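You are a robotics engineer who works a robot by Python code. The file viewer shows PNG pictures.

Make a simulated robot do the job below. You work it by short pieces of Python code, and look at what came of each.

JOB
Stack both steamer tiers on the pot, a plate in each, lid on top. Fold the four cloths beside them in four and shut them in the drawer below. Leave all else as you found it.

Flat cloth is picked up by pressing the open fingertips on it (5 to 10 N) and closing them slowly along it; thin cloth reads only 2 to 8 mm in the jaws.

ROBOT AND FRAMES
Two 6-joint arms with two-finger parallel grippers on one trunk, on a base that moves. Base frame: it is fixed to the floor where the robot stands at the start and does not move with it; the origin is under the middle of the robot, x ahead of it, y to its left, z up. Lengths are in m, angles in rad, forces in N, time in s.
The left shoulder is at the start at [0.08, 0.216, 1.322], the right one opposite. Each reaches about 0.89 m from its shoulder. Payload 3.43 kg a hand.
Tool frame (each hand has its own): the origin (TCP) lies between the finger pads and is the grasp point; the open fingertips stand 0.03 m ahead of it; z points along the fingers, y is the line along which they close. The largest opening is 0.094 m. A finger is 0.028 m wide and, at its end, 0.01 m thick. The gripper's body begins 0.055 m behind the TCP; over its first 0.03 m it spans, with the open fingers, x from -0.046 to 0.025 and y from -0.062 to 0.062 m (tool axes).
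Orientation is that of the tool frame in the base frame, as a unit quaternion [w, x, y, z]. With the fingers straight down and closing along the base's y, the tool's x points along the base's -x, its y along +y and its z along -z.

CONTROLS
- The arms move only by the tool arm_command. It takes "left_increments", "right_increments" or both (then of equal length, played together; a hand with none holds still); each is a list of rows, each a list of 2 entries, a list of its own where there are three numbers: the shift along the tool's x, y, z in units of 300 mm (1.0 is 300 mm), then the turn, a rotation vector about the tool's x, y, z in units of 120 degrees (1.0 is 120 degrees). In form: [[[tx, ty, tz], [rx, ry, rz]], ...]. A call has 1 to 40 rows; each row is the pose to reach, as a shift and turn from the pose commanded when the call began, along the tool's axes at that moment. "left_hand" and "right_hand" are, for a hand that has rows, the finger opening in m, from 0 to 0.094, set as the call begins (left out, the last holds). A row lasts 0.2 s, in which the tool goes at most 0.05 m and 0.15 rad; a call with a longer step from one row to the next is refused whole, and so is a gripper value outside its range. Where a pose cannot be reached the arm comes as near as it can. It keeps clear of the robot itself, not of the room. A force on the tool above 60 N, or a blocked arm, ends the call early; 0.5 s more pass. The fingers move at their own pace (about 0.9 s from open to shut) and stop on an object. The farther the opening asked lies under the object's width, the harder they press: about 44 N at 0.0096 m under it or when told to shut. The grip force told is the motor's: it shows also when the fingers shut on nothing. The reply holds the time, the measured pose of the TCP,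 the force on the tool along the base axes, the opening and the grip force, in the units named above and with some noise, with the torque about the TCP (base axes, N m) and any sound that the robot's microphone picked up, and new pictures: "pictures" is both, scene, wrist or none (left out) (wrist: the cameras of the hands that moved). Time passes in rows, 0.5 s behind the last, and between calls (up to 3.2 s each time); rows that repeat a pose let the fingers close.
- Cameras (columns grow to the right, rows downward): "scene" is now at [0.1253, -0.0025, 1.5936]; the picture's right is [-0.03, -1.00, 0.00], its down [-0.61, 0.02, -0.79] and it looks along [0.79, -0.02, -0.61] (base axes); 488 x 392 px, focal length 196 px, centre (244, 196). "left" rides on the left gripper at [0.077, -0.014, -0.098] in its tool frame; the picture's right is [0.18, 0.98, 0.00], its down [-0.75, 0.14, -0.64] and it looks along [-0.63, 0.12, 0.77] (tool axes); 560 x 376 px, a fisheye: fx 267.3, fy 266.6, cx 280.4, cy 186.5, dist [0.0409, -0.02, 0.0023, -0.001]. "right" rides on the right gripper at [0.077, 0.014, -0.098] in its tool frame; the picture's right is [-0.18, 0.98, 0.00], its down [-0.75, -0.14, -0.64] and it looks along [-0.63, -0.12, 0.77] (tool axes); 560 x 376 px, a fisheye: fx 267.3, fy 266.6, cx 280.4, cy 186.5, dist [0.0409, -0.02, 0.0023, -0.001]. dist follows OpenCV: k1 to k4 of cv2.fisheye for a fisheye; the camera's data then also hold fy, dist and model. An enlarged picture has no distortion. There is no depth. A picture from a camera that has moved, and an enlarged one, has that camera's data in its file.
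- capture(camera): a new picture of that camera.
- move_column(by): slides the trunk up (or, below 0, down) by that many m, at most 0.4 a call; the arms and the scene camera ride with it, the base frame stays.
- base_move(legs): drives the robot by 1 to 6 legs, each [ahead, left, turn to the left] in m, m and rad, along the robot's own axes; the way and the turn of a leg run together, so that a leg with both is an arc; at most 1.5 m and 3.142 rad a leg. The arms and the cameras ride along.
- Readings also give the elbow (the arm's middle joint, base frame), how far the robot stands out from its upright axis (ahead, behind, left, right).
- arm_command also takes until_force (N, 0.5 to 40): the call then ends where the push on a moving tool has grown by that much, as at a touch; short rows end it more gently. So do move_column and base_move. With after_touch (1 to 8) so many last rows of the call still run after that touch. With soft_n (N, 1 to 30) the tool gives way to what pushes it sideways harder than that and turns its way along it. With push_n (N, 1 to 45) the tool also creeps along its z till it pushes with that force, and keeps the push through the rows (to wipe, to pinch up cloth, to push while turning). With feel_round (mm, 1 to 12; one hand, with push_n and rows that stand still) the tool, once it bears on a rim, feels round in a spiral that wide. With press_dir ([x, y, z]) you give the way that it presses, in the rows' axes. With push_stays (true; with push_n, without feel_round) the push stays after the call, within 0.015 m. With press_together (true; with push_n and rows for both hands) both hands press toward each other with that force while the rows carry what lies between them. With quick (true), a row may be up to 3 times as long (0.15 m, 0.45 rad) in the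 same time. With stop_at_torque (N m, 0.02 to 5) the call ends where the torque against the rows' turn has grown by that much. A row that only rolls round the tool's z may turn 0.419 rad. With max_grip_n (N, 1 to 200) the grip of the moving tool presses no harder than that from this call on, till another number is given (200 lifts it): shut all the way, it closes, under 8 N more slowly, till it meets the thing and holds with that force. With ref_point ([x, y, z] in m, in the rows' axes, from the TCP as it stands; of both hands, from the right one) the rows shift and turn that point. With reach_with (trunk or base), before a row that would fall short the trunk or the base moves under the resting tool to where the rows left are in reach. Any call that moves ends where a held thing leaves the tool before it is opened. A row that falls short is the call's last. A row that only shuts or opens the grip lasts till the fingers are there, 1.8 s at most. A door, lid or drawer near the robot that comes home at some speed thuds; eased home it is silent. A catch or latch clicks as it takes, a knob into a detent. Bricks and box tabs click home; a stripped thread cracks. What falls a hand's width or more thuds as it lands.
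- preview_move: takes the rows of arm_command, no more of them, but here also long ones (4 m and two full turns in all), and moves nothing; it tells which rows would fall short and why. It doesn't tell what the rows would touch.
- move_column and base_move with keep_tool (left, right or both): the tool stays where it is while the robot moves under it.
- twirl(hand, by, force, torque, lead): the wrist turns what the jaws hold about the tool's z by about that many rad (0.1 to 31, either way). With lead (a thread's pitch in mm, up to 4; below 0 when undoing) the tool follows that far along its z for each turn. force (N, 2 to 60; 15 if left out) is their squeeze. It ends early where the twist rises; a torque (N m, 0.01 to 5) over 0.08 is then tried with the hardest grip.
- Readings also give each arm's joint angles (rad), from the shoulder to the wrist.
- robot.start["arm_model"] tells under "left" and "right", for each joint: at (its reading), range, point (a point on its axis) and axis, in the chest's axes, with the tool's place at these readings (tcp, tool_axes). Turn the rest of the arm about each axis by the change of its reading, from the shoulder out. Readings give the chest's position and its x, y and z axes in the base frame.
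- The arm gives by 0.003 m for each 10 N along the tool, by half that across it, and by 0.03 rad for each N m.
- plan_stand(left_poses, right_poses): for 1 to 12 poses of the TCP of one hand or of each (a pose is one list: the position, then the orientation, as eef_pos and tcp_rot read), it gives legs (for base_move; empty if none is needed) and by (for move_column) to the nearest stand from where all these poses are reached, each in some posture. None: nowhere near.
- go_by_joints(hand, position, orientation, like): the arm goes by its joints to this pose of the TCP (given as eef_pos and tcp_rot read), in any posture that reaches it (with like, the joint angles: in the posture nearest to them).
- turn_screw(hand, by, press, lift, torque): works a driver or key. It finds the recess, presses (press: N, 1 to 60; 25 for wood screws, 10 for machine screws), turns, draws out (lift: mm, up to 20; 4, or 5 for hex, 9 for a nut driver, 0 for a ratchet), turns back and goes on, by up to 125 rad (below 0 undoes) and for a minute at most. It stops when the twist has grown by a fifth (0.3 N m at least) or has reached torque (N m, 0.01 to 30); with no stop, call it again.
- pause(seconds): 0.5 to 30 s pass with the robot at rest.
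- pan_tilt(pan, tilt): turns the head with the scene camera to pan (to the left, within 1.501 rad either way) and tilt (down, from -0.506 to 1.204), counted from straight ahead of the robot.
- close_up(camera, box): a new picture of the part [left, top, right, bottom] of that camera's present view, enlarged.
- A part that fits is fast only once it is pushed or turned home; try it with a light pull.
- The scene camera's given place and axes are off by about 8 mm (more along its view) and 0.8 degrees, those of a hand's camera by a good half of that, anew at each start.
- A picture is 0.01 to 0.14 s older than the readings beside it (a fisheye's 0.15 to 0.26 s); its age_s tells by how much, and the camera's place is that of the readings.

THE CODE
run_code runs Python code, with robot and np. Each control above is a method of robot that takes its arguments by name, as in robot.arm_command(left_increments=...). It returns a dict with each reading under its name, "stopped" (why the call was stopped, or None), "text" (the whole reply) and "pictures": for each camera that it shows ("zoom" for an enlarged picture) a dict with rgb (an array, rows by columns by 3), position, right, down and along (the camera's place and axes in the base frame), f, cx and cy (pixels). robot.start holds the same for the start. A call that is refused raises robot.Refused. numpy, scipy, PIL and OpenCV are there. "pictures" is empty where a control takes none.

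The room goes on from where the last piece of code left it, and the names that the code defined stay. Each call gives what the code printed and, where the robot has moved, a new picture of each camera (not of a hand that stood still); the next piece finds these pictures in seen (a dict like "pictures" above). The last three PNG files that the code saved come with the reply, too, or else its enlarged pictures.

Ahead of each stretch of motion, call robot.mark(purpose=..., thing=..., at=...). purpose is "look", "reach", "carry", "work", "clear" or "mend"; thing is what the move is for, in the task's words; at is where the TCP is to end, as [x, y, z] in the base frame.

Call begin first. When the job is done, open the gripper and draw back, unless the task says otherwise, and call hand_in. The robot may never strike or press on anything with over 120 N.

Request:
begin()

```text
The code runs in /workdir/runs/start0.
time: 0.0
left_eef_pos: [0.5193, 0.1191, 0.8847]
left_tcp_rot: [0.002, 0.001, 1.0, 0.0]
left_contact_force: [0.0, 0.0, 0.0]
left_torque: [0.0, 0.0, 0.0]
left_width: 0.094
left_grasp_force: 0.1
left_joint angles: [-0.216, 0.309, 0.0, 1.698, 0.0, -2.002, 0.215]
left_elbow: [0.222, 0.184, 0.988]
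right_eef_pos: [0.4151, -0.2841, 0.8573]
right_tcp_rot: [0.0, -0.001, 1.0, 0.0]
right_contact_force: [0.0, 0.0, 0.0]
right_torque: [0.0, 0.0, 0.0]
right_width: 0.094
right_grasp_force: 0.0
right_joint angles: [0.202, 0.003, 0.0, 2.004, 0.0, -2.009, -0.202]
right_elbow: [0.118, -0.223, 0.96]
trunk travel left (down, up): [-0.653, 0.187]
robot x, y, heading: [0.0007, -0.0017, 0.001]
stands out: [0.57, 0.33, 0.3, 0.35]
chest position: [0.0003, -0.0, 1.3236]
chest axes: [[1.0, 0.0, -0.0002], [0.0, 1.0, 0.0], [0.0002, 0.0, 1.0]]
head pan, tilt: [-0.026, 0.653]
at 0 s; pictures: scene, right, left
```

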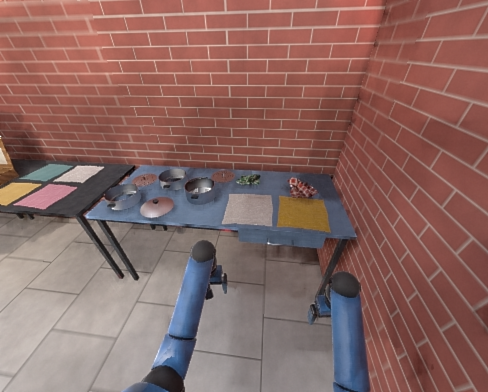

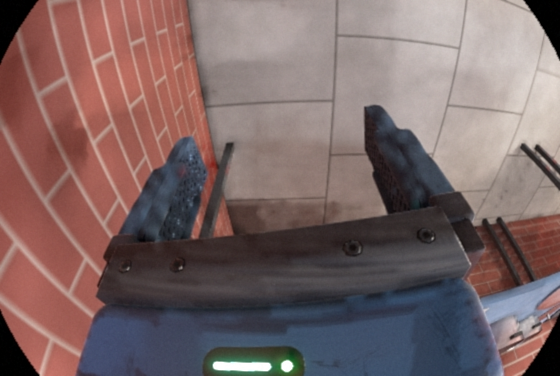

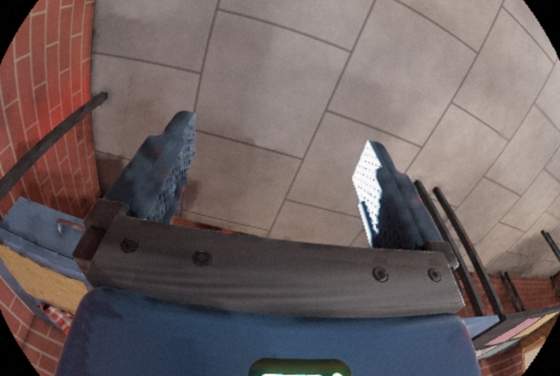

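```python
print(robot.start.keys())
print(robot.start['text'])
print(robot.start['arm_model'])
for k,v in robot.start['pictures'].items():
    print(k,{a:b for a,b in v.items() if a!='rgb'})
a=robot.close_up(camera='scene',box=[80,150,240,250])
b=robot.close_up(camera='scene',box=[205,160,365,260])
c=robot.close_up(camera='scene',box=[0,130,160,240])
print(a['text'])
```

```text
dict_keys(['stopped', 'text', 'time', 'left_eef_pos', 'left_tcp_rot', 'left_contact_force', 'left_torque', 'left_width', 'left_grasp_force', 'left_joint angles', 'left_elbow', 'right_eef_pos', 'right_tcp_rot', 'right_contact_force', 'right_torque', 'right_width', 'right_grasp_force', 'right_joint angles', 'right_elbow', 'trunk travel left (down, up)', 'robot x, y, heading', 'stands out', 'chest position', 'chest axes', 'head pan, tilt', 'pictures', 'arm_model'])
time: 0.0
left_eef_pos: [0.5193, 0.1191, 0.8847]
left_tcp_rot: [0.002, 0.001, 1.0, 0.0]
left_contact_force: [0.0, 0.0, 0.0]
left_torque: [0.0, 0.0, 0.0]
left_width: 0.094
left_grasp_force: 0.1
left_joint angles: [-0.216, 0.309, 0.0, 1.698, 0.0, -2.002, 0.215]
left_elbow: [0.222, 0.184, 0.988]
right_eef_pos: [0.4151, -0.2841, 0.8573]
right_tcp_rot: [0.0, -0.001, 1.0, 0.0]
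right_contact_force: [0.0, 0.0, 0.0]
right_torque: [0.0, 0.0, 0.0]
right_width: 0.094
right_grasp_force: 0.0
right_joint angles: [0.202, 0.003, 0.0, 2.004, 0.0, -2.009, -0.202]
right_elbow: [0.118, -0.223, 0.96]
trunk travel left (down, up): [-0.653, 0.187]
robot x, y, heading: [0.0007, -0.0017, 0.001]
stands out: [0.57, 0.33, 0.3, 0.35]
chest position: [0.0003, -0.0, 1.3236]
chest axes: [[1.0, 0.0, -0.0002], [0.0, 1.0, 0.0], [0.0002, 0.0, 1.0]]
head pan, tilt: [-0.026, 0.653]
{'left': {'at': [-0.2166, 0.30857, 0.0, 1.69733, -0.00035, -2.00242, 0.21555], 'range': [[-1.8675, 1.8675], [-1.15192, 2.16421], [0.0, 0.0], [0.03491, 2.56563], [-2.86234, 2.86234], [-2.00713, 2.00713], [-3.00197, 3.00197]], 'point': [[0.0797, 0.2157, 0.1001], [0.0797, 0.2157, -0.0018], [0.112, 0.2086, -0.1054], [0.2217, 0.1844, -0.3358], [0.327, 0.1613, -0.3266], [0.5182, 0.1192, -0.2355], [0.5184, 0.1192, -0.3055]], 'axis': [[-0.0002, 0.0, 1.0], [-0.2148, -0.9766, 0.0], [0.0, 0.0, 0.0], [-0.2148, -0.9766, 0.0], [-0.8856, 0.1948, -0.4216], [-0.2147, -0.9767, -0.0003], [-0.0036, 0.0005, 1.0]], 'slides': [False, False, False, False, False, False, False], 'tcp': [0.5189, 0.1191, -0.4405], 'tool_axes': [[-1.0, 0.0009, -0.0036], [0.0009, 1.0, -0.0005], [0.0036, -0.0005, -1.0]]}, 'right': {'at': [0.20159, 0.00419, 0.0, 2.00434, 0.00035, -2.00835, -0.20263], 'range': [[-1.8675, 1.8675], [-1.15192, 2.16421], [0.0, 0.0], [0.03491, 2.56563], [-2.86234, 2.86234], [-2.00713, 2.00713], [-3.00197, 3.00197]], 'point': [[0.0797, -0.2156, 0.1001], [0.0797, -0.2156, -0.0018], [0.0802, -0.2157, -0.1105], [0.1175, -0.2233, -0.364], [0.2231, -0.2449, -0.3545], [0.4147, -0.2841, -0.2629], [0.4147, -0.284, -0.3329]], 'axis': [[0.0002, 0.0, -1.0], [-0.2003, -0.9797, 0.0], [0.0, 0.0, 0.0], [-0.2003, -0.9797, 0.0], [0.8873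, -0.1814, 0.424], [-0.2002, -0.9798, -0.0003], [0.0003, 0.0002, -1.0]], 'slides': [False, False, False, False, False, False, False], 'tcp': [0.4148, -0.284, -0.4679], 'tool_axes': [[-1.0, -0.0011, -0.0003], [-0.0011, 1.0, 0.0002], [0.0003, 0.0002, -1.0]]}}
scene {'position': array([ 0.1253, -0.0025,  1.5936]), 'right': array([-0.0256, -0.9997,  0.    ]), 'down': array([-0.607 ,  0.0156, -0.7946]), 'along': array([ 0.7943, -0.0203, -0.6072]), 'f': 196.0, 'cx': 244.0, 'cy': 196.0, 'age_s': 0.037}
right {'position': array([ 0.3372, -0.2688,  0.9544]), 'right': array([0.1837, 0.983 , 0.0011]), 'down': array([ 0.7536, -0.1414,  0.642 ]), 'along': array([ 0.6312, -0.1171, -0.7667]), 'f': 267.3, 'cx': 280.4, 'cy': 186.5, 'fy': 266.6, 'dist': array([ 0.0409, -0.02  ,  0.0023, -0.001 ]), 'model': 'fisheye', 'age_s': 0.191}
left {'position': array([0.4425, 0.105 , 0.982 ]), 'right': array([-1.828e-01,  9.832e-01, -4.000e-04]), 'down': array([0.7516, 0.1399, 0.6447]), 'along': array([ 0.6339,  0.1175, -0.7644]), 'f': 267.3, 'cx': 280.4, 'cy': 186.5, 'fy': 266.6, 'dist': array([ 0.0409, -0.02  ,  0.0023, -0.001 ]), 'model': 'fisheye', 'age_s': 0.195}
3.05 times; it has an f, cx and cy of its own
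at 0 s; pictures: 002_zoom.png, 003_zoom.png, 004_zoom.png
```

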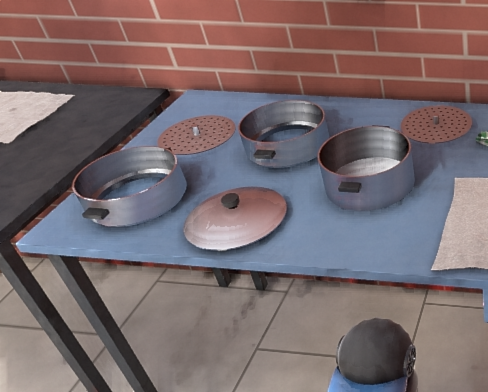

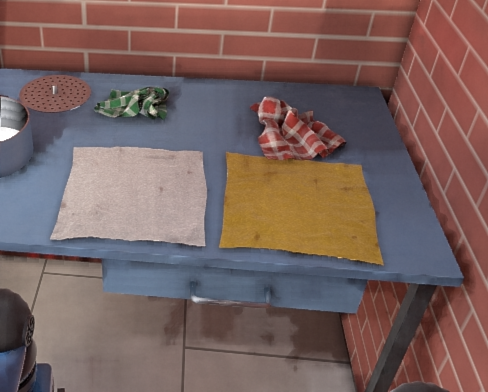

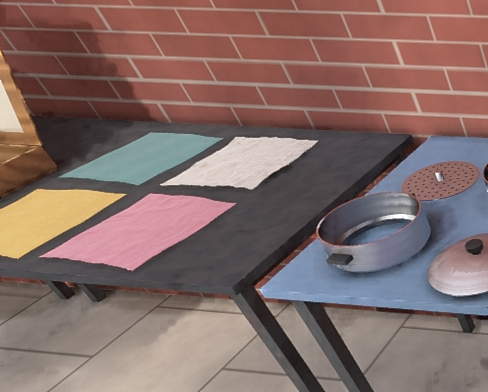

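```python
from PIL import Image
robot.mark(purpose='look',thing='the tables, the cloths and the drawer',at=[0.5193,0.1191,0.8847])
r=robot.pan_tilt(pan=0.85,tilt=0.6)
print(r['text'])
a=robot.close_up(camera='scene',box=[100,130,300,290])
b=robot.close_up(camera='scene',box=[0,110,200,270])
```

```text
time: 1.6
left_eef_pos: [0.5195, 0.119, 0.8846]
left_tcp_rot: [0.002, 0.001, 1.0, 0.0]
left_contact_force: [0.0, 0.0, 0.0]
left_torque: [0.02, -0.01, 0.0]
left_width: 0.094
left_grasp_force: 0.1
left_joint angles: [-0.216, 0.309, 0.0, 1.696, 0.0, -2.002, 0.215]
left_elbow: [0.222, 0.184, 0.988]
right_eef_pos: [0.4153, -0.2841, 0.8572]
right_tcp_rot: [0.0, -0.001, 1.0, 0.0]
right_contact_force: [0.0, 0.1, -0.1]
right_torque: [-0.02, -0.01, 0.0]
right_width: 0.094
right_grasp_force: 0.1
right_joint angles: [0.202, 0.005, 0.0, 2.004, 0.0, -2.009, -0.202]
right_elbow: [0.118, -0.223, 0.96]
trunk travel left (down, up): [-0.653, 0.187]
robot x, y, heading: [0.0007, -0.0017, 0.001]
stands out: [0.57, 0.33, 0.3, 0.35]
chest position: [0.0003, -0.0, 1.3236]
chest axes: [[1.0, 0.0, -0.0002], [0.0, 1.0, 0.0], [0.0002, 0.0, 1.0]]
head pan, tilt: [0.852, 0.6]
at 2 s; pictures: scene, 006_zoom.png, 007_zoom.png
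```

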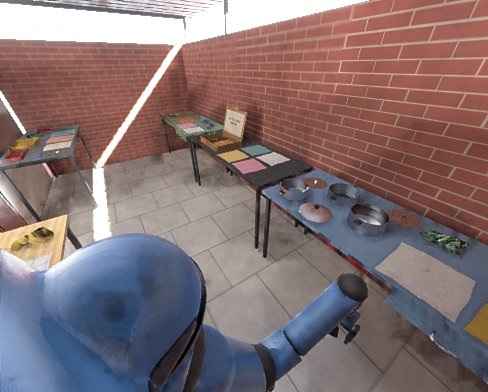

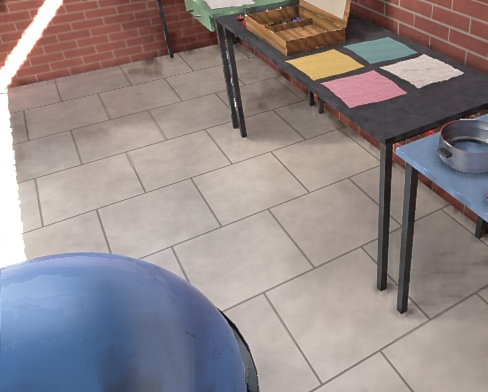

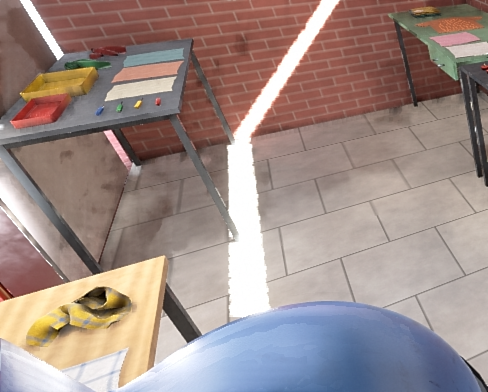

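```python
import cv2, pickle
from scipy.spatial.transform import Rotation as Rot
np.set_printoptions(precision=4,suppress=True,linewidth=150)
def ray(p,u,v):
    if p.get('model')=='fisheye':
        K=np.array([[p['f'],0,p['cx']],[0,p['fy'],p['cy']],[0,0,1.]])
        xd=(u-p['cx'])/p['f']; yd=(v-p['cy'])/p['fy']
        td=np.hypot(xd,yd); k=p['dist']; t=td
        for _ in range(20):
            f=t*(1+k[0]*t**2+k[1]*t**4+k[2]*t**6+k[3]*t**8)-td
            df=1+3*k[0]*t**2+5*k[1]*t**4+7*k[2]*t**6+9*k[3]*t**8
            t-=f/df
        s=np.sin(t)/td if td>1e-9 else 1
        d=p['right']*xd*s+p['down']*yd*s+p['along']*np.cos(t)
    else:
        d=p['right']*(u-p['cx'])/p['f']+p['down']*(v-p['cy'])/p.get('fy',p['f'])+p['along']
    return d/np.linalg.norm(d)
def onz(p,u,v,z):
    d=ray(p,u,v); o=np.array(p['position']); return o+d*(z-o[2])/d[2]
def proj(p,P):
    P=np.atleast_2d(P)-np.array(p['position'])
    x=P@p['right'];y=P@p['down'];z=P@p['along']
    if p.get('model')=='fisheye':
        r=np.hypot(x,y);t=np.arctan2(r,z);k=p['dist']
        td=t*(1+k[0]*t**2+k[1]*t**4+k[2]*t**6+k[3]*t**8)
        s=td/np.maximum(r,1e-9)
        return np.stack([p['cx']+p['f']*x*s,p['cy']+p['fy']*y*s],1)
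    return np.stack([p['cx']+p['f']*x/z,p['cy']+p.get('fy',p['f'])*y/z],1)
def tri(obs):
    A=np.zeros((3,3));b=np.zeros(3)
    for p,u,v in obs:
        d=ray(p,u,v);M=np.eye(3)-np.outer(d,d);A+=M;b+=M@np.array(p['position'])
    X=np.linalg.solve(A,b)
    return X,[float(np.linalg.norm(np.cross(X-p['position'],ray(p,u,v)))) for p,u,v in obs]
def zoom(cam,box):
    return robot.close_up(camera=cam,box=[int(x) for x in box])['pictures']['zoom']
def show(p,name,s=2):
    im=p['rgb'] if isinstance(p,dict) else p
    Image.fromarray(im).resize((int(im.shape[1]*s),int(im.shape[0]*s)),Image.LANCZOS).save(name)
S0=robot.start['pictures']['scene']
S1=r['pictures']['scene']
A1=a['pictures']['zoom']
print({k:v for k,v in A1.items() if k!='rgb'})
print('leg foot',onz(A1,402,312,0),onz(A1,382,291,0), onz(S0,136,279,0),onz(S0,121,278,0))
for z in [0.7,0.75,0.8,0.85]:
    print(z,[onz(S0,u,v,z)[:2] for u,v in [(85,217),(357,237),(332,175),(140,166)]], onz(A1,411,165,z))
show(S0,'s0.png',2.5)
```

```text
{'position': array([0.0942, 0.0729, 1.5987]), 'right': array([ 0.7522, -0.6589, -0.0002]), 'down': array([-0.3722, -0.4247, -0.8253]), 'along': array([ 0.5437,  0.6209, -0.5647]), 'f': 478.3, 'cx': 351.4, 'cy': 161.8, 'age_s': 0.051}
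leg foot [1.0768 0.8837 0.    ] [1.0914 1.0147 0.    ] [1.0564 0.9046 0.    ] [1.069  1.0381 0.    ]
0.7 [array([1.0934, 1.0202]), array([ 0.8793, -0.6881]), array([ 1.5765, -0.8084]), array([1.783 , 0.9319])] [1.0949 0.9176 0.7   ]
0.75 [array([1.0392, 0.963 ]), array([ 0.8371, -0.6497]), array([ 1.4953, -0.7633]), array([1.6903, 0.8796])] [1.0392 0.8706 0.75  ]
0.8 [array([0.985 , 0.9057]), array([ 0.7949, -0.6114]), array([ 1.4141, -0.7182]), array([1.5975, 0.8274])] [0.9835 0.8236 0.8   ]
0.85 [array([0.9309, 0.8485]), array([ 0.7527, -0.573 ]), array([ 1.3329, -0.6731]), array([1.5047, 0.7751])] [0.9278 0.7766 0.85  ]
at 2 s; pictures: s0.png
```

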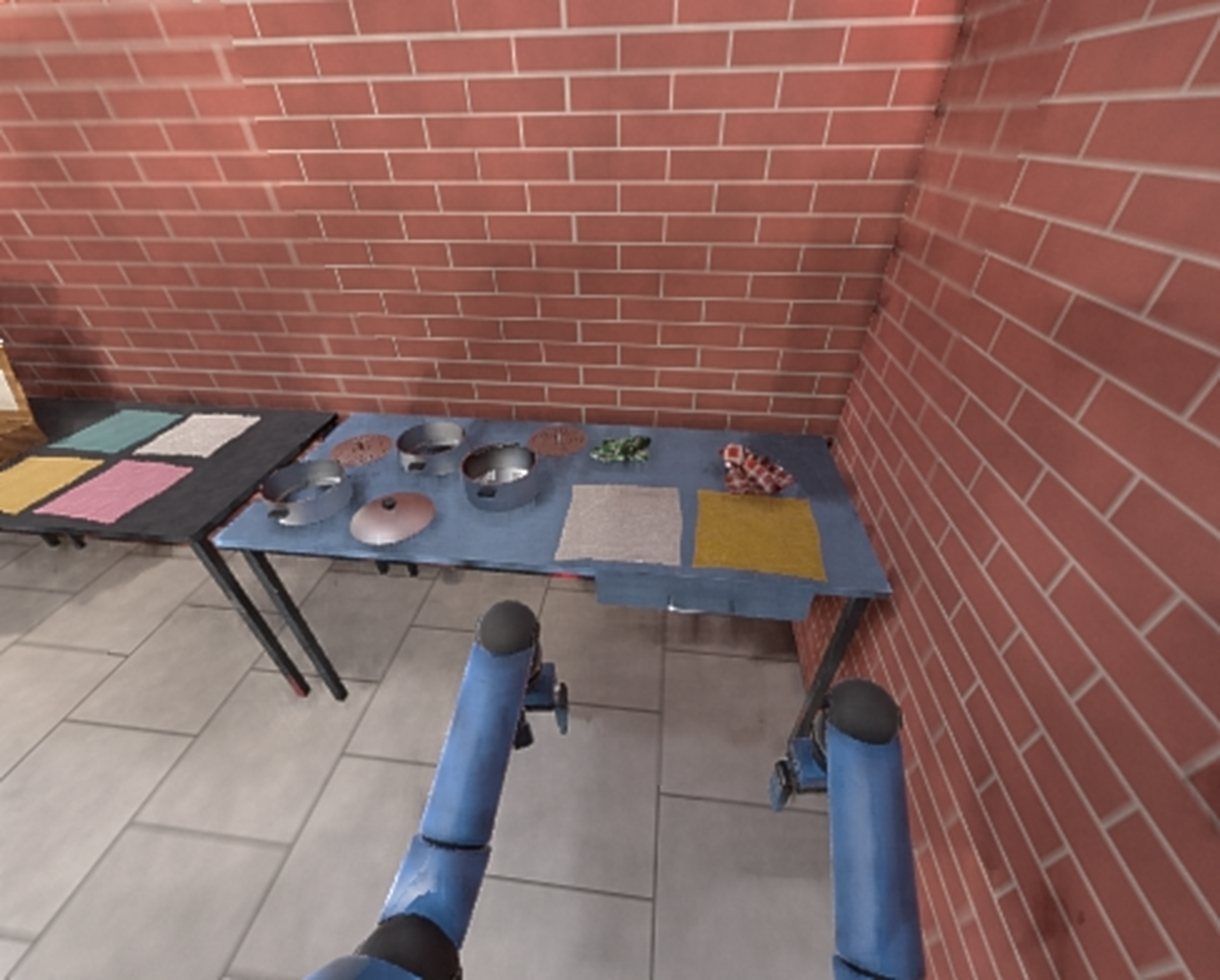

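```python
TH=-0.125
def R2(t): return np.array([[np.cos(t),-np.sin(t),0],[np.sin(t),np.cos(t),0],[0,0,1]])
TO=np.array([0.837,-0.650,0])
def toT(P): return (np.array(P)-TO)@R2(TH)
def frT(P): return np.array(P)@R2(TH).T+TO
for n,(u,v,z) in dict(tierA=(305,483,.82),lid=(389,504,.81),pl1=(361,450,.755),tierB=(431,437,.82),pot=(499,462,.86),pl2=(557,440,.755),green=(621,450,.76),red=(755,472,.77),
   b1=(572,486,.75),b2=(680,489,.75),b3=(680,566,.75),b4=(555,560,.75),y1=(698,490,.75),y2=(808,500,.75),y3=(827,581,.75),y4=(693,567,.75),FL=(214,544,.75),BL=(350,415,.75),BR=(828,438,.75),FR=(891,593,.75)).items():
    P=onz(S0,u/2.5,v/2.5,z); print(n,P,toT(P))
AM=robot.start['arm_model']
def fk(h,q,full=False):
    m=AM[h]; T=np.eye(4); pts=[]
    for i in range(7):
        p=np.array(m['point'][i]); pts.append(T[:3,:3]@p+T[:3,3])
        if i==2: continue
        ax=np.array(m['axis'][i]); ax=ax/np.linalg.norm(ax)
        R=Rot.from_rotvec(ax*(q[i]-m['at'][i])).as_matrix()
        M=np.eye(4);M[:3,:3]=R;M[:3,3]=p-R@p
        T=T@M
    P=T[:3,:3]@np.array(m['tcp'])+T[:3,3]
    R=T[:3,:3]@np.array(m['tool_axes']).T
    return (P,R,pts) if full else (P,R)
print(fk('left',[0,0,0,0,0,0,0],True))
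z1=zoom('scene',[270,160,350,225]); z2=zoom('scene',[320,175,400,240]); z3=zoom('scene',[380,200,460,265])
```

```text
tierA [1.1885 0.7787 0.82  ] [0.1706 1.4614 0.82  ]
lid [1.1062 0.5337 0.81  ] [0.1195 1.208  0.81  ]
pl1 [1.4502 0.7497 0.755 ] [0.434  1.4652 0.755 ]
tierB [1.4155 0.5069 0.82  ] [0.4297 1.22   0.82  ]
pot [1.2154 0.2655 0.86  ] [0.2613 0.9556 0.86  ]
pl2 [1.4945 0.135  0.755 ] [0.5545 0.8608 0.755 ]
green [ 1.4215 -0.0702  0.76  ] [0.5076 0.6482 0.76  ]
red [ 1.2781 -0.4538  0.77  ] [0.4132 0.2497 0.77  ]
b1 [1.2505 0.0777 0.75  ] [0.3196 0.7736 0.75  ]
b2 [ 1.2284 -0.2298  0.75  ] [0.336  0.4658 0.75  ]
b3 [ 0.9297 -0.1881  0.75  ] [0.0344 0.4699 0.75  ]
b4 [0.9569 0.1077 0.75  ] [0.0245 0.7667 0.75  ]
y1 [ 1.2225 -0.2801  0.75  ] [0.3363 0.415  0.75  ]
y2 [ 1.1694 -0.5762  0.75  ] [0.3206 0.1147 0.75  ]
y3 [ 0.8744 -0.5168  0.75  ] [0.0205 0.1368 0.75  ]
y4 [ 0.9257 -0.2182  0.75  ] [0.0342 0.4395 0.75  ]
FL [1.0337 0.9559 0.75  ] [-0.0051  1.6179  0.75  ]
BL [1.6903 0.8796 0.75  ] [0.6559 1.6241 0.75  ]
BR [ 1.4924 -0.7555  0.75  ] [ 0.6634 -0.023   0.75  ]
FR [ 0.8357 -0.6457  0.75  ] [-0.0018  0.0041  0.75  ]
(array([ 0.0798,  0.2156, -0.8868]), array([[-1.    , -0.0001,  0.0001],
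       [-0.0001,  1.    , -0.0001],
       [-0.0001, -0.0001, -1.    ]]), [array([0.0797, 0.2157, 0.1001]), array([ 0.0797,  0.2157, -0.0018]), array([ 0.0797,  0.2157, -0.1106]), array([ 0.1168,  0.2156, -0.3642]), array([ 0.0797,  0.2157, -0.4658]), array([ 0.0798,  0.2156, -0.6818]), array([ 0.0798,  0.2156, -0.7518])])
at 2 s; pictures: 009_zoom.png, 010_zoom.png, 011_zoom.png
```

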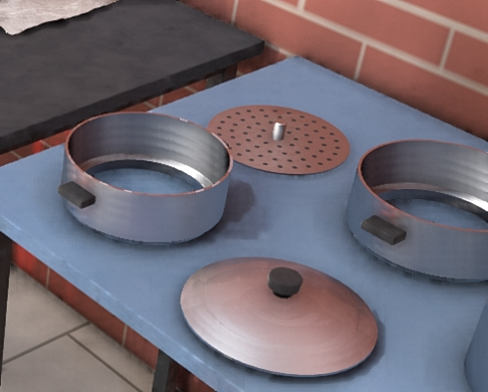

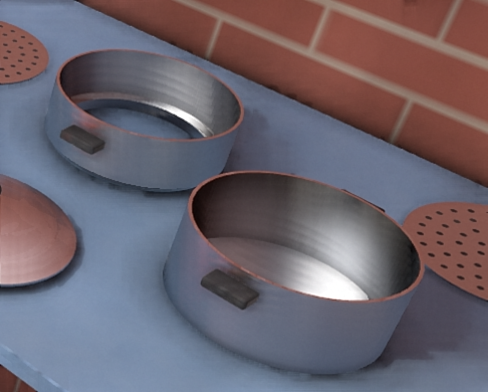

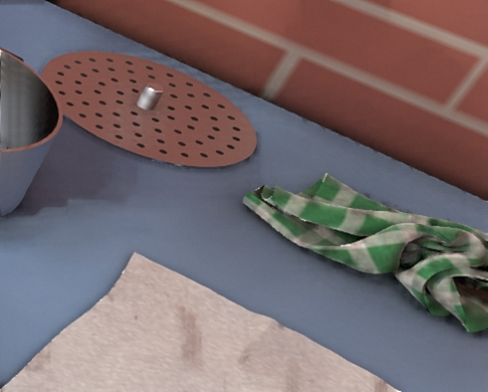

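```python
L1=np.hypot(0.3624,0.0371); A1o=np.arctan2(0.0371,0.3624)
L2=np.hypot(0.3176,0.0371); A2o=np.arctan2(0.0371,0.3176)
LT=0.205
RNG=np.array(AM['left']['range'])
def Ry(t): return np.array([[np.cos(t),0,np.sin(t)],[0,1,0],[-np.sin(t),0,np.cos(t)]])
R0T=np.diag([-1.,1,-1])
def ik(h,P,R):
    # P,R in chest frame; returns list of (q,margin)
    sg=1 if h=='left' else -1
    S=np.array([0.0797,0.2157*sg,-0.0018])
    W=P-LT*R[:,2]-S
    out=[]
    for flip in (0,1):
        yaw=np.arctan2(W[1],W[0]); rr=np.hypot(W[0],W[1])
        if flip: yaw=(yaw+2*np.pi)%(2*np.pi)-np.pi; rr=-rr
        D=np.hypot(rr,W[2])
        c=(D*D-L1*L1-L2*L2)/(2*L1*L2)
        if abs(c)>1: continue
        e=np.arccos(c); phi=np.arctan2(rr,-W[2])
        a=phi-np.arctan2(L2*np.sin(e),L1+L2*np.cos(e))
        q2=a-A1o; q4=e+A1o+A2o
        Rf=R2(yaw)@Ry(-(q2+q4))
        M=Rf.T@R@R0T.T  # = Rz(a5)Ry(-q6)Rz(a7)
        for s in (1,-1):
            b=s*np.arccos(np.clip(M[2,2],-1,1))
            a5=np.arctan2(s*M[1,2],s*M[0,2]); a7=np.arctan2(s*M[2,1],-s*M[2,0])
            q=np.array([yaw*sg,q2,0,q4,a5*sg,-b,a7*sg])
            mg=min(min(q[i]-RNG[i,0],RNG[i,1]-q[i]) for i in (0,1,3,4,5,6))
            out.append((q,min(mg,e)))
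    return out
for h in ('left','right'):
    q=np.array([0.3,0.5,0,1.2,0.4,-1.2,0.7]);P,R=fk(h,q);print(ik(h,P,R)[0])
for dz in [0.1,0.15,0.2,0.25,0.3,0.35,0.4,0.45,0.5,0.55,0.6,0.65,0.7]:
    ok=[x for x in np.arange(0.05,0.9,0.01) if any(m>0.0 and abs(q[4])<1.5 for q,m in ik('left',np.array([0.08+x,0.2157,-dz]),R0T))]
    print(dz,(round(min(ok),2),round(max(ok),2)) if ok else None)
print(robot.plan_stand(right_poses=[[1.4945,0.135,0.79,0,0,1,0]],left_poses=[[1.45,0.75,0.79,0,0,1,0]]))
```

```text
(array([ 0.3   ,  0.4998,  0.    ,  1.2007,  0.4   , -1.2002,  0.7002]), np.float64(0.8068974927197183))
(array([ 0.2999,  0.4997,  0.    ,  1.2008,  0.3998, -1.2003,  0.7004]), np.float64(0.8068334707795448))
0.1 (np.float64(0.67), np.float64(0.67))
0.15 (np.float64(0.67), np.float64(0.68))
0.2 (np.float64(0.66), np.float64(0.68))
0.25 (np.float64(0.64), np.float64(0.68))
0.3 (np.float64(0.62), np.float64(0.67))
0.35 (np.float64(0.58), np.float64(0.66))
0.4 (np.float64(0.52), np.float64(0.65))
0.45 (np.float64(0.12), np.float64(0.63))
0.5 (np.float64(0.05), np.float64(0.61))
0.55 (np.float64(0.05), np.float64(0.59))
0.6 (np.float64(0.05), np.float64(0.55))
0.65 (np.float64(0.05), np.float64(0.52))
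0.7 (np.float64(0.05), np.float64(0.47))
{'stopped': None, 'text': 'legs: [[0.825, 0.3, 0.0]]\nby: -0.2', 'legs': [[0.825, 0.3, 0.0]], 'by': -0.2, 'pictures': {}}
at 2 s; pictures: scene
```

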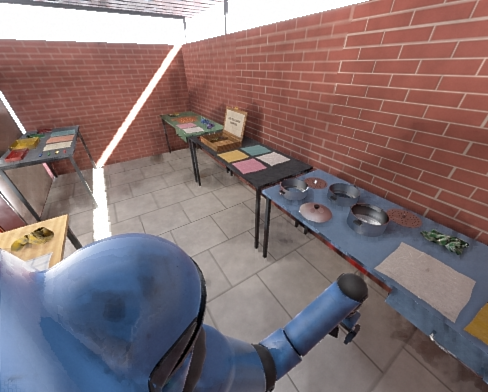

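```python
for tilt in [15,25,35,45,60,90]:
    R=Ry(-np.radians(tilt))@R0T
    s=''
    for dz in [0.1,0.2,0.25,0.3,0.35,0.4,0.45,0.5,0.55,0.6,0.65,0.7]:
        ok=[x for x in np.arange(0.05,0.95,0.01) if any(m>0.02 and abs(q[4])<1.5 for q,m in ik('left',np.array([0.08+x,0.2157,-dz]),R))]
        s+=' %.2f:(%.2f-%.2f)'%(dz,min(ok),max(ok)) if ok else ' %.2f:none'%dz
    print(tilt,s)
```

```text
15  0.10:(0.69-0.72) 0.20:(0.65-0.73) 0.25:(0.62-0.73) 0.30:(0.57-0.72) 0.35:(0.50-0.72) 0.40:(0.24-0.70) 0.45:(0.17-0.68) 0.50:(0.05-0.66) 0.55:(0.05-0.64) 0.60:(0.05-0.60) 0.65:(0.05-0.56) 0.70:(0.05-0.51)
25  0.10:(0.67-0.76) 0.20:(0.61-0.77) 0.25:(0.56-0.76) 0.30:(0.49-0.76) 0.35:(0.31-0.75) 0.40:(0.26-0.73) 0.45:(0.17-0.71) 0.50:(0.07-0.69) 0.55:(0.05-0.66) 0.60:(0.05-0.63) 0.65:(0.05-0.59) 0.70:(0.05-0.53)
35  0.10:(0.63-0.79) 0.20:(0.55-0.80) 0.25:(0.47-0.79) 0.30:(0.36-0.78) 0.35:(0.33-0.77) 0.40:(0.27-0.76) 0.45:(0.12-0.74) 0.50:(0.10-0.71) 0.55:(0.07-0.68) 0.60:(0.05-0.64) 0.65:(0.05-0.60) 0.70:(0.05-0.54)
45  0.10:(0.58-0.82) 0.20:(0.44-0.82) 0.25:(0.40-0.82) 0.30:(0.38-0.81) 0.35:(0.33-0.79) 0.40:(0.25-0.78) 0.45:(0.14-0.75) 0.50:(0.11-0.73) 0.55:(0.07-0.69) 0.60:(0.05-0.65) 0.65:(0.05-0.60) 0.70:(0.05-0.54)
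60  0.10:(0.46-0.86) 0.20:(0.44-0.85) 0.25:(0.41-0.84) 0.30:(0.37-0.83) 0.35:(0.30-0.81) 0.40:(0.17-0.79) 0.45:(0.15-0.76) 0.50:(0.11-0.73) 0.55:(0.06-0.69) 0.60:(0.05-0.64) 0.65:(0.05-0.58) 0.70:(0.05-0.51)
90  0.10:(0.47-0.88) 0.20:(0.40-0.85) 0.25:(0.33-0.84) 0.30:(0.20-0.82) 0.35:(0.17-0.79) 0.40:(0.14-0.76) 0.45:(0.08-0.72) 0.50:(0.05-0.67) 0.55:(0.05-0.61) 0.60:(0.05-0.53) 0.65:(0.05-0.42) 0.70:none
at 2 s; pictures: none, as the robot has not moved
```

```python
Z_S1=[z1,z2,z3]
robot.mark(purpose='look',thing='the table and the room in front of the base',at=[0.5193,0.1191,0.8847])
r=robot.pan_tilt(pan=0.0,tilt=1.05)
S2=r['pictures']['scene']; print({k:v for k,v in S2.items() if k!='rgb'})
show(S2,'s.png',2)
```

```text
{'position': array([ 0.1019, -0.0001,  1.56  ]), 'right': array([-0.0004, -1.    ,  0.    ]), 'down': array([-0.8676,  0.0004, -0.4973]), 'along': array([ 0.4973, -0.0002, -0.8676]), 'f': 196.0, 'cx': 244.0, 'cy': 196.0, 'age_s': 0.021}
at 3 s; pictures: scene, s.png
```

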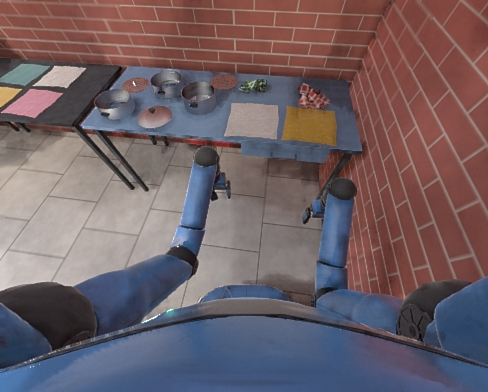

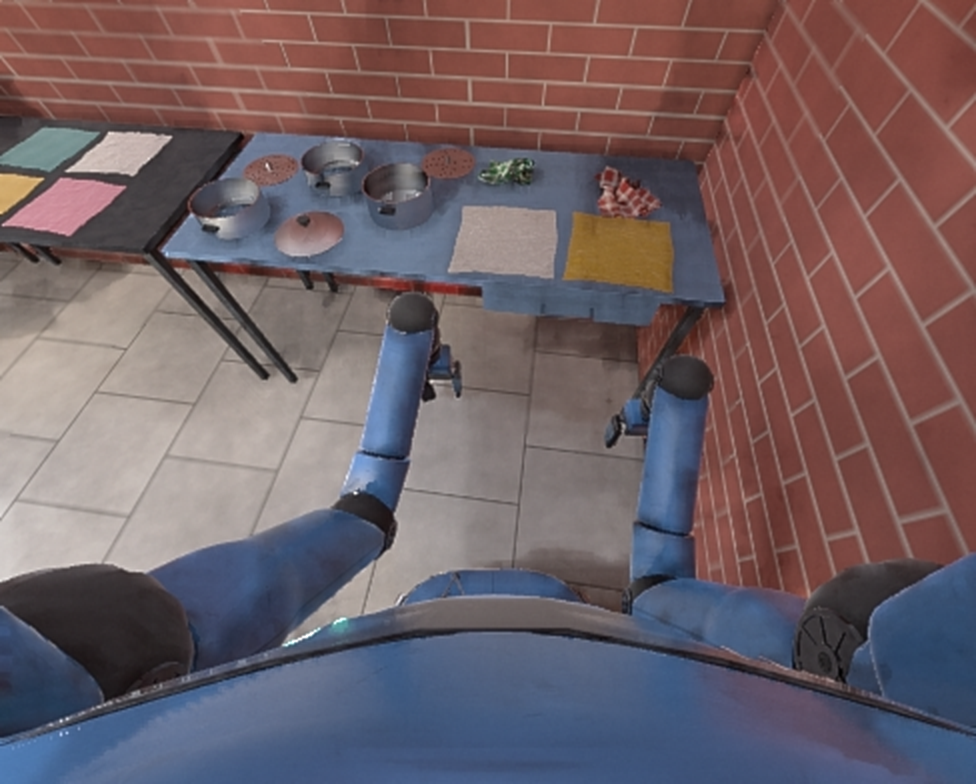

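```python
from scipy.spatial.transform import Slerp
from scipy.ndimage import gaussian_filter1d
ST=dict(r)
def upd(r):
    for k,v in r.items():
        if k not in('pictures','text','stopped'): ST[k]=v
    return r
def q2R(q): return Rot.from_quat([q[1],q[2],q[3],q[0]]).as_matrix()
def R2q(R):
    q=Rot.from_matrix(R).as_quat(); return [float(q[3]),float(q[0]),float(q[1]),float(q[2])]
def pose(h): return np.array(ST[h+'_eef_pos'],float),q2R(ST[h+'_tcp_rot'])
def chest(): return np.array(ST['chest position'],float),np.array(ST['chest axes'],float).T
def ori(yaw=0,tilt=0,roll=0):
    # yaw (deg, world heading of the tilt), tilt forward (deg), roll about tool z (deg)
    return R2(np.radians(yaw))@Ry(-np.radians(tilt))@R0T@R2(np.radians(roll))
def best(h,P,R,ch=None,qp=None):
    C,Rc=ch if ch is not None else chest()
    s=ik(h,Rc.T@(np.array(P)-C),Rc.T@R)
    if not s: return None,-9
    if qp is None: qp=np.array(ST[h+'_joint angles'])
    return min(s,key=lambda a:np.abs(a[0]-qp).sum())
def dense(p0,wps,blend=0.03):
    Ps=[p0[0]]+[np.array(w[0],float) for w in wps]; Rs=[p0[1]]+[w[1] for w in wps]
    d=[max(np.linalg.norm(Ps[i+1]-Ps[i]),Rot.from_matrix(Rs[i].T@Rs[i+1]).magnitude()/3,1e-5) for i in range(len(wps))]
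    s=np.r_[0,np.cumsum(d)]; n=max(int(s[-1]/0.001),20); t=np.linspace(0,s[-1],n)
    P=np.stack([np.interp(t,s,np.array(Ps)[:,k]) for k in range(3)],1)
    Q=Slerp(s,Rot.from_matrix(np.array(Rs)))(np.clip(t,0,s[-1])).as_quat()
    for i in range(1,n):
        if Q[i]@Q[i-1]<0: Q[i]=-Q[i]
    if blend>0 and len(wps)>1:
        sg=blend/2/(s[-1]/n); m=min(int(4*sg)+1,n-1)
        def sm(X):
            Y=np.vstack([2*X[0]-X[m:0:-1],X,2*X[-1]-X[-2:-m-2:-1]])
            return gaussian_filter1d(Y,sg,axis=0,mode='nearest')[m:m+n]
        P2=sm(P);Q2=sm(Q);P2[0]=P[0];P2[-1]=P[-1];Q2[0]=Q[0];Q2[-1]=Q[-1];P=P2;Q=Q2/np.linalg.norm(Q2,axis=1)[:,None]
    Rr=Rot.from_quat(Q)
    return P,Rr
def timed(P,Rr,v,w,n=None,ease=(1.5,2.0)):
    c=np.maximum(np.linalg.norm(np.diff(P,axis=0),axis=1)/v,(Rr[:-1].inv()*Rr[1:]).magnitude()/w)+1e-9
    s=np.r_[0,np.cumsum(c)]
    need=max(2,int(np.ceil(s[-1]+(ease[0]+ease[1])/2)))
    if n is None: return need
    tt=np.linspace(0,n,400); k=n/need
    vel=np.minimum(1,np.minimum((tt+1e-3)/(ease[0]*k+1e-3),(n-tt+1e-3)/(ease[1]*k+1e-3))); u=np.cumsum(vel);u=(u-u[0])/(u[-1]-u[0])
    ss=np.interp(np.arange(1,n+1),tt,u)*s[-1]; ss[-1]=s[-1]
    Pp=np.stack([np.interp(ss,s,P[:,k]) for k in range(3)],1)
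    Rp=Slerp(s,Rr)(np.clip(ss,0,s[-1])).as_matrix()
    return list(zip(Pp,Rp))
def rows_of(h,ps):
    P0,R0=pose(h)
    return [[(R0.T@(P-P0)/0.3).tolist(),(Rot.from_matrix(R0.T@R).as_rotvec()/np.radians(120)).tolist()] for P,R in ps]
def check(h,ps,ch=None,q0=None,verbose=True):
    q=np.array(ST[h+'_joint angles']) if q0 is None else q0; ms=[];jm=0
    for P,R in ps:
        q2,m=best(h,P,R,ch,q); ms.append(m)
        if q2 is not None: jm=max(jm,np.abs(q2-q).max()); q=q2
    if verbose: print(h,'rows',len(ps),'min margin %.3f at %d, max joint step %.2f'%(min(ms),int(np.argmin(ms)),jm),'end q',np.round(q,2))
    return min(ms)
def plan(left=None,right=None,v=0.045,w=0.13,blend=0.03,hold=0,pre=0,ease=(1.5,2.0)):
    D={h:dense(pose(h),x,blend) for h,x in(('left',left),('right',right)) if x}
    n=max(timed(*d,v,w,None,ease) for d in D.values())
    out={h:timed(*d,v,w,n,ease) for h,d in D.items()}
    return {h:[pose(h)]*pre+p+[p[-1]]*hold for h,p in out.items()}
def brief(r):
    s='t=%.1f stopped=%s'%(r['time'],r['stopped'])
    for h in('left','right'):
        if h+'_eef_pos' in r: s+='\n %s P=%s T=%s z=%s F=%s M=%s w=%.4f g=%.1f'%(h,np.array(r[h+'_eef_pos']),toT(r[h+'_eef_pos']),np.round(q2R(r[h+'_tcp_rot'])[:,2],3),r[h+'_contact_force'],r[h+'_torque'],r[h+'_width'],r[h+'_grasp_force'])
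    known=('time','left_','right_','trunk','robot x','stands','chest','head')
    ex=[l for l in r['text'].split('\n') if not l.startswith(known)]
    print(s,'\n chest z',r.get('chest position',[0,0,0])[2],ex if ex else '')
def run(pl,lh=None,rh=None,force=False,**kw):
    a={}
    for h,ps in pl.items():
        m=check(h,ps)
        if m<-0.01 and not force: raise Exception('out of reach')
        a[h+'_increments']=rows_of(h,ps)
    if lh is not None: a['left_hand']=lh
    if rh is not None: a['right_hand']=rh
    r=upd(robot.arm_command(**a,**kw)); brief(r); return r
def go(left=None,right=None,lh=None,rh=None,v=0.045,w=0.13,blend=0.03,hold=0,pre=0,ease=(1.5,2.0),**kw):
    return run(plan(left,right,v,w,blend,hold,pre,ease),lh,rh,**kw)
def dry(**kw):
    pl=plan(**kw)
    for h,ps in pl.items(): check(h,ps)
    print(robot.preview_move(**{h+'_increments':rows_of(h,ps) for h,ps in pl.items()})['text'])
def mark(p,t,at): robot.mark(purpose=p,thing=t,at=[float(x) for x in at])
def drive_leg(Tx,Ty,head=None):
    x,y,t=ST['robot x, y, heading']; G=frT([Tx,Ty,0]); head=TH if head is None else head
    d=R2(t).T@(G-np.array([x,y,0])); return [float(d[0]),float(d[1]),float(head-t)]
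print(ST['left_eef_pos'],ST['left_tcp_rot'],ST['chest position'],ST['robot x, y, heading'])
dry(left=[([0.47,0.36,1.0],ori(0,35))],right=[([0.47,-0.33,1.0],ori(0,35))])
print(drive_leg(-0.19,1.10), toT([0,0,0]))
```

```text
[0.5194, 0.1191, 0.8846] [0.002, 0.001, 1.0, 0.0] [0.0002, -0.0, 1.3236] [0.0007, -0.0017, 0.001]
left rows 8 min margin 0.001 at 0, max joint step 0.14 end q [ 0.49  0.07  0.    2.31  0.28 -1.82 -0.34]
right rows 8 min margin -0.000 at 0, max joint step 0.07 end q [ 0.4   0.04  0.    2.35  0.23 -1.81 -0.28]
every row is in reach
[0.7853910630433801, 0.46602047537352853, -0.126] [-0.9115  0.5406  0.    ]
at 3 s; pictures: scene
```

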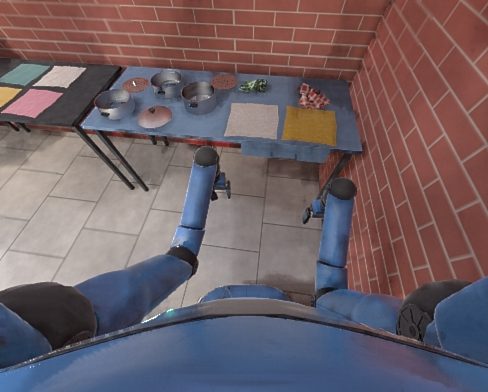

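```python
def hires(box,mag=5,cam='scene'):
    l,t,rr,b=box; tw,th=int(488/mag),int(392/mag)
    tiles=[]
    for y in range(t,b,th-3):
        for x in range(l,rr,tw-3):
            x0=min(x,488-tw);y0=min(y,392-th)
            tiles.append(zoom(cam,[x0,y0,x0+tw,y0+th]))
    p0=tiles[0]; f=196*mag
    out=dict(position=p0['position'],right=p0['right'],down=p0['down'],along=p0['along'],f=f,cx=(244-l)*mag,cy=(196-t)*mag)
    W,H=(rr-l)*mag,(b-t)*mag; im=np.zeros((H,W,3),np.uint8)
    U,V=np.meshgrid(np.arange(W),np.arange(H))
    for p in tiles:
        mx=((U-out['cx'])/f*p['f']+p['cx']).astype(np.float32); my=((V-out['cy'])/f*p['f']+p['cy']).astype(np.float32)
        ok=(mx>=0)&(mx<=p['rgb'].shape[1]-1)&(my>=0)&(my<=p['rgb'].shape[0]-1)
        w=cv2.remap(p['rgb'],mx,my,cv2.INTER_CUBIC,borderMode=cv2.BORDER_REPLICATE); im[ok]=w[ok]
    out['rgb']=im; return out
H2=hires([70,55,370,175],5); show(H2,'h2.png',1)
def drive_leg(Tx,Ty,head=None):
    x,y,t=ST['robot x, y, heading']; G=frT([Tx,Ty,0]); head=TH if head is None else head
    dt=head-t; d=R2(t+dt/2).T@(G-np.array([x,y,0]))/np.sinc(dt/2/np.pi); return [float(d[0]),float(d[1]),float(dt)]
mark('reach','steamer tiers',[0.47,0.36,1.0])
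r=go(left=[([0.47,0.36,1.0],ori(0,35))],right=[([0.47,-0.33,1.0],ori(0,35))])
G=frT([0.28,1.46,1.0]); mark('reach','steamer tiers',G)
r=upd(robot.base_move(legs=[drive_leg(-0.20,1.10)])); print(r['text']); print(toT([*ST['robot x, y, heading'][:2],0]))
```

```text
left rows 8 min margin 0.001 at 0, max joint step 0.14 end q [ 0.49  0.07  0.    2.31  0.28 -1.82 -0.34]
right rows 8 min margin -0.000 at 0, max joint step 0.07 end q [ 0.4   0.04  0.    2.35  0.23 -1.81 -0.28]
t=5.8 stopped=None
 left P=[0.4697 0.3601 0.9992] T=[-0.4904  0.9564  0.9992] z=[ 0.574  0.003 -0.819] F=[-0.1, 1.8, 0.8] M=[-0.36, -0.11, -0.14] w=0.0940 g=0.1
 right P=[ 0.4691 -0.3299  0.9988] T=[-0.4049  0.2717  0.9988] z=[ 0.572 -0.001 -0.82 ] F=[2.1, 0.9, -1.2] M=[-0.04, 0.14, -0.17] w=0.0940 g=0.0 
 chest z 1.3236 ["left joints allow a turn about the tool's z of: [2.618, -3.316]", "right joints allow a turn about the tool's z of: [3.142, -2.618]"]
time: 12.1
left_eef_pos: [1.2879, 0.7583, 0.9986]
left_tcp_rot: [0.299, 0.064, 0.952, -0.018]
left_contact_force: [0.6, -0.1, 1.0]
left_torque: [-0.09, 0.09, -0.08]
left_width: 0.094
left_grasp_force: 0.1
left_joint angles: [0.487, 0.066, 0.0, 2.309, 0.278, -1.812, -0.346]
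left_elbow: [0.939, 0.687, 0.963]
right_eef_pos: [1.1976, 0.0745, 0.9983]
right_tcp_rot: [0.298, 0.063, 0.952, -0.02]
right_contact_force: [3.1, 0.7, -0.1]
right_torque: [0.03, 0.44, -0.09]
right_width: 0.094
right_grasp_force: 0.1
right_joint angles: [0.396, 0.033, 0.0, 2.347, 0.227, -1.803, -0.276]
right_elbow: [0.868, 0.214, 0.961]
trunk travel left (down, up): [-0.653, 0.187]
robot x, y, heading: [0.7772, 0.463, -0.132]
stands out: [0.5, 0.38, 0.42, 0.39]
chest position: [0.7757, 0.4627, 1.3236]
chest axes: [[0.9914, -0.1307, -0.0014], [0.1307, 0.9914, -0.0001], [0.0014, -0.0001, 1.0]]
head pan, tilt: [0.0, 1.051]
[-0.1981  1.0969  0.    ]
at 12 s; pictures: scene, right, left, h2.png
```

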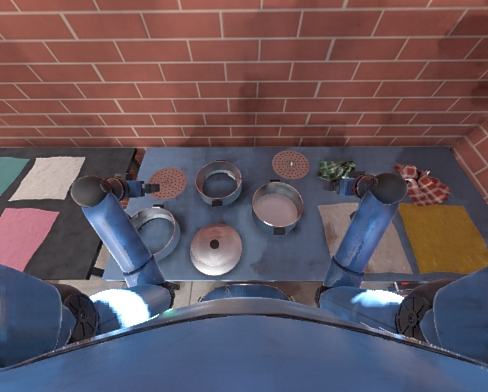

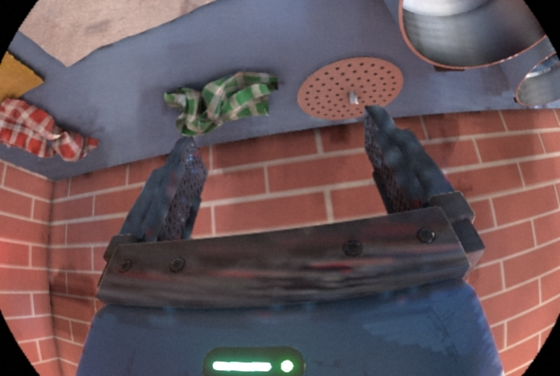

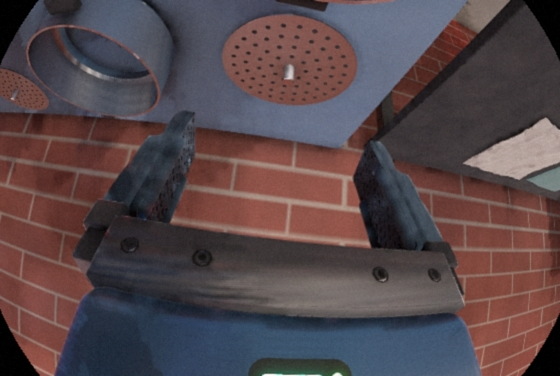

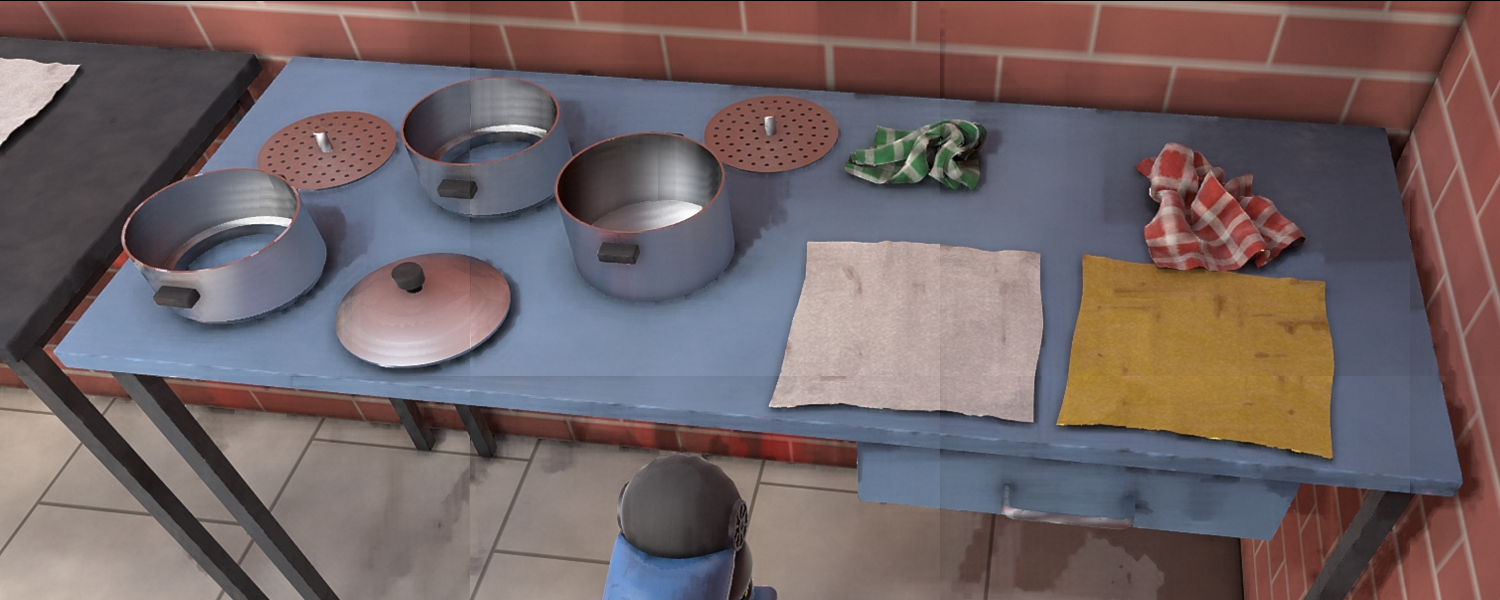

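```python
H3=hires([120,140,330,290],6); show(H3,'h3.png',1)
WL3=seen['left'];WR3=seen['right'];S3=seen['scene']
ZL3a=zoom('left',[210,0,370,120]); ZL3b=zoom('left',[10,0,190,130]); ZR3=zoom('right',[280,35,420,140])
for p in (ZL3a,ZL3b,ZR3): print({k:v for k,v in p.items() if k!='rgb'},p['rgb'].shape)
show(np.hstack([ZL3a['rgb'][:376,:500],ZL3b['rgb'][:376,:500],ZR3['rgb'][:376,:500]]),'w.png',1)
```

```text
{'position': array([1.1682, 0.76  , 1.0346]), 'right': array([-0.0179,  0.9948, -0.1007]), 'down': array([0.2672, 0.1018, 0.9582]), 'along': array([ 0.9634, -0.0098, -0.2676]), 'f': 765.4, 'cx': 243.9, 'cy': 706.9, 'age_s': 0.168} (560, 560, 3)
{'position': array([1.1682, 0.76  , 1.0346]), 'right': array([-0.0179,  0.9948, -0.1007]), 'down': array([0.2672, 0.1018, 0.9582]), 'along': array([ 0.9634, -0.0098, -0.2676]), 'f': 291.3, 'cx': 624.7, 'cy': 624.7, 'age_s': 0.168} (560, 560, 3)
{'position': array([1.0805, 0.1054, 1.0341]), 'right': array([0.2809, 0.9539, 0.1054]), 'down': array([ 0.2307, -0.1737,  0.9574]), 'along': array([ 0.9316, -0.2446, -0.269 ]), 'f': 871.1, 'cx': 1.0, 'cy': 660.5, 'age_s': 0.197} (560, 560, 3)
at 12 s; pictures: h3.png, w.png
```

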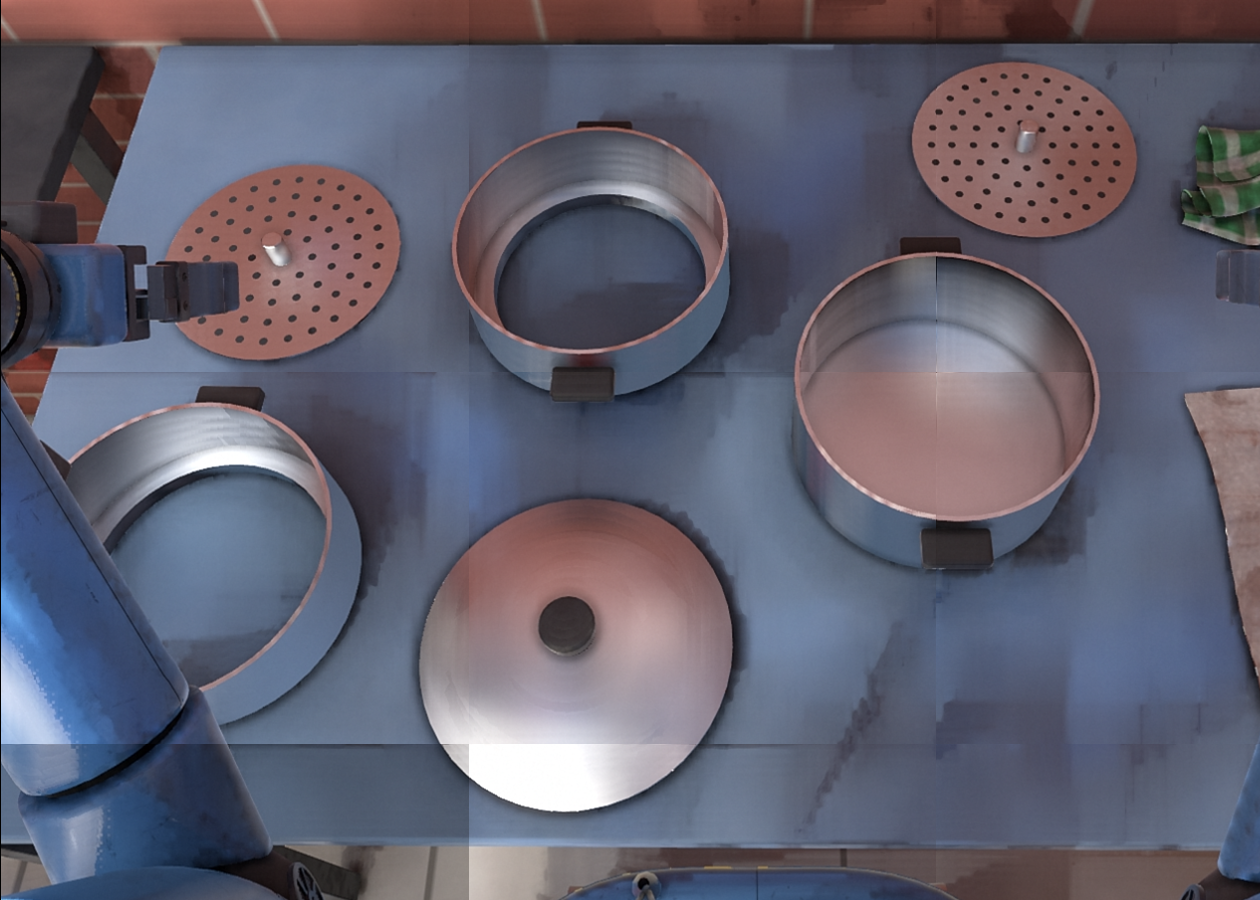

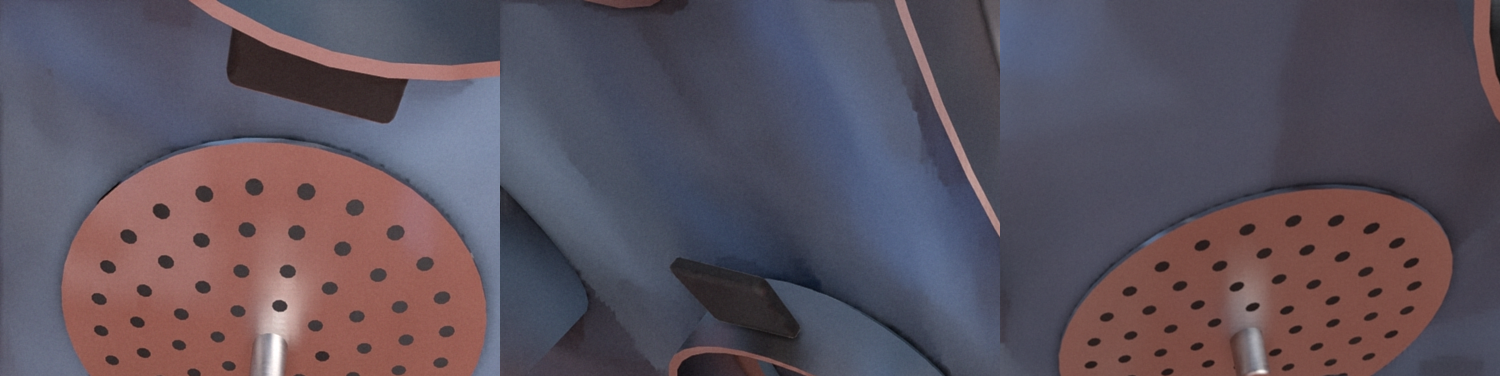

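```python
ZL3c=zoom('left',[20,20,170,120]); ZR3b=zoom('right',[390,0,540,80]); ZL3d=zoom('left',[300,100,400,180])
show(np.hstack([ZL3a['rgb'],ZR3['rgb']]),'w.png',1.25)
show(np.hstack([ZL3c['rgb'],ZR3b['rgb']]),'w2.png',1.25)
show(np.hstack([WL3['rgb'],WR3['rgb']]),'w3.png',1.5)
```

```text
at 12 s; pictures: w.png, w2.png, w3.png
```

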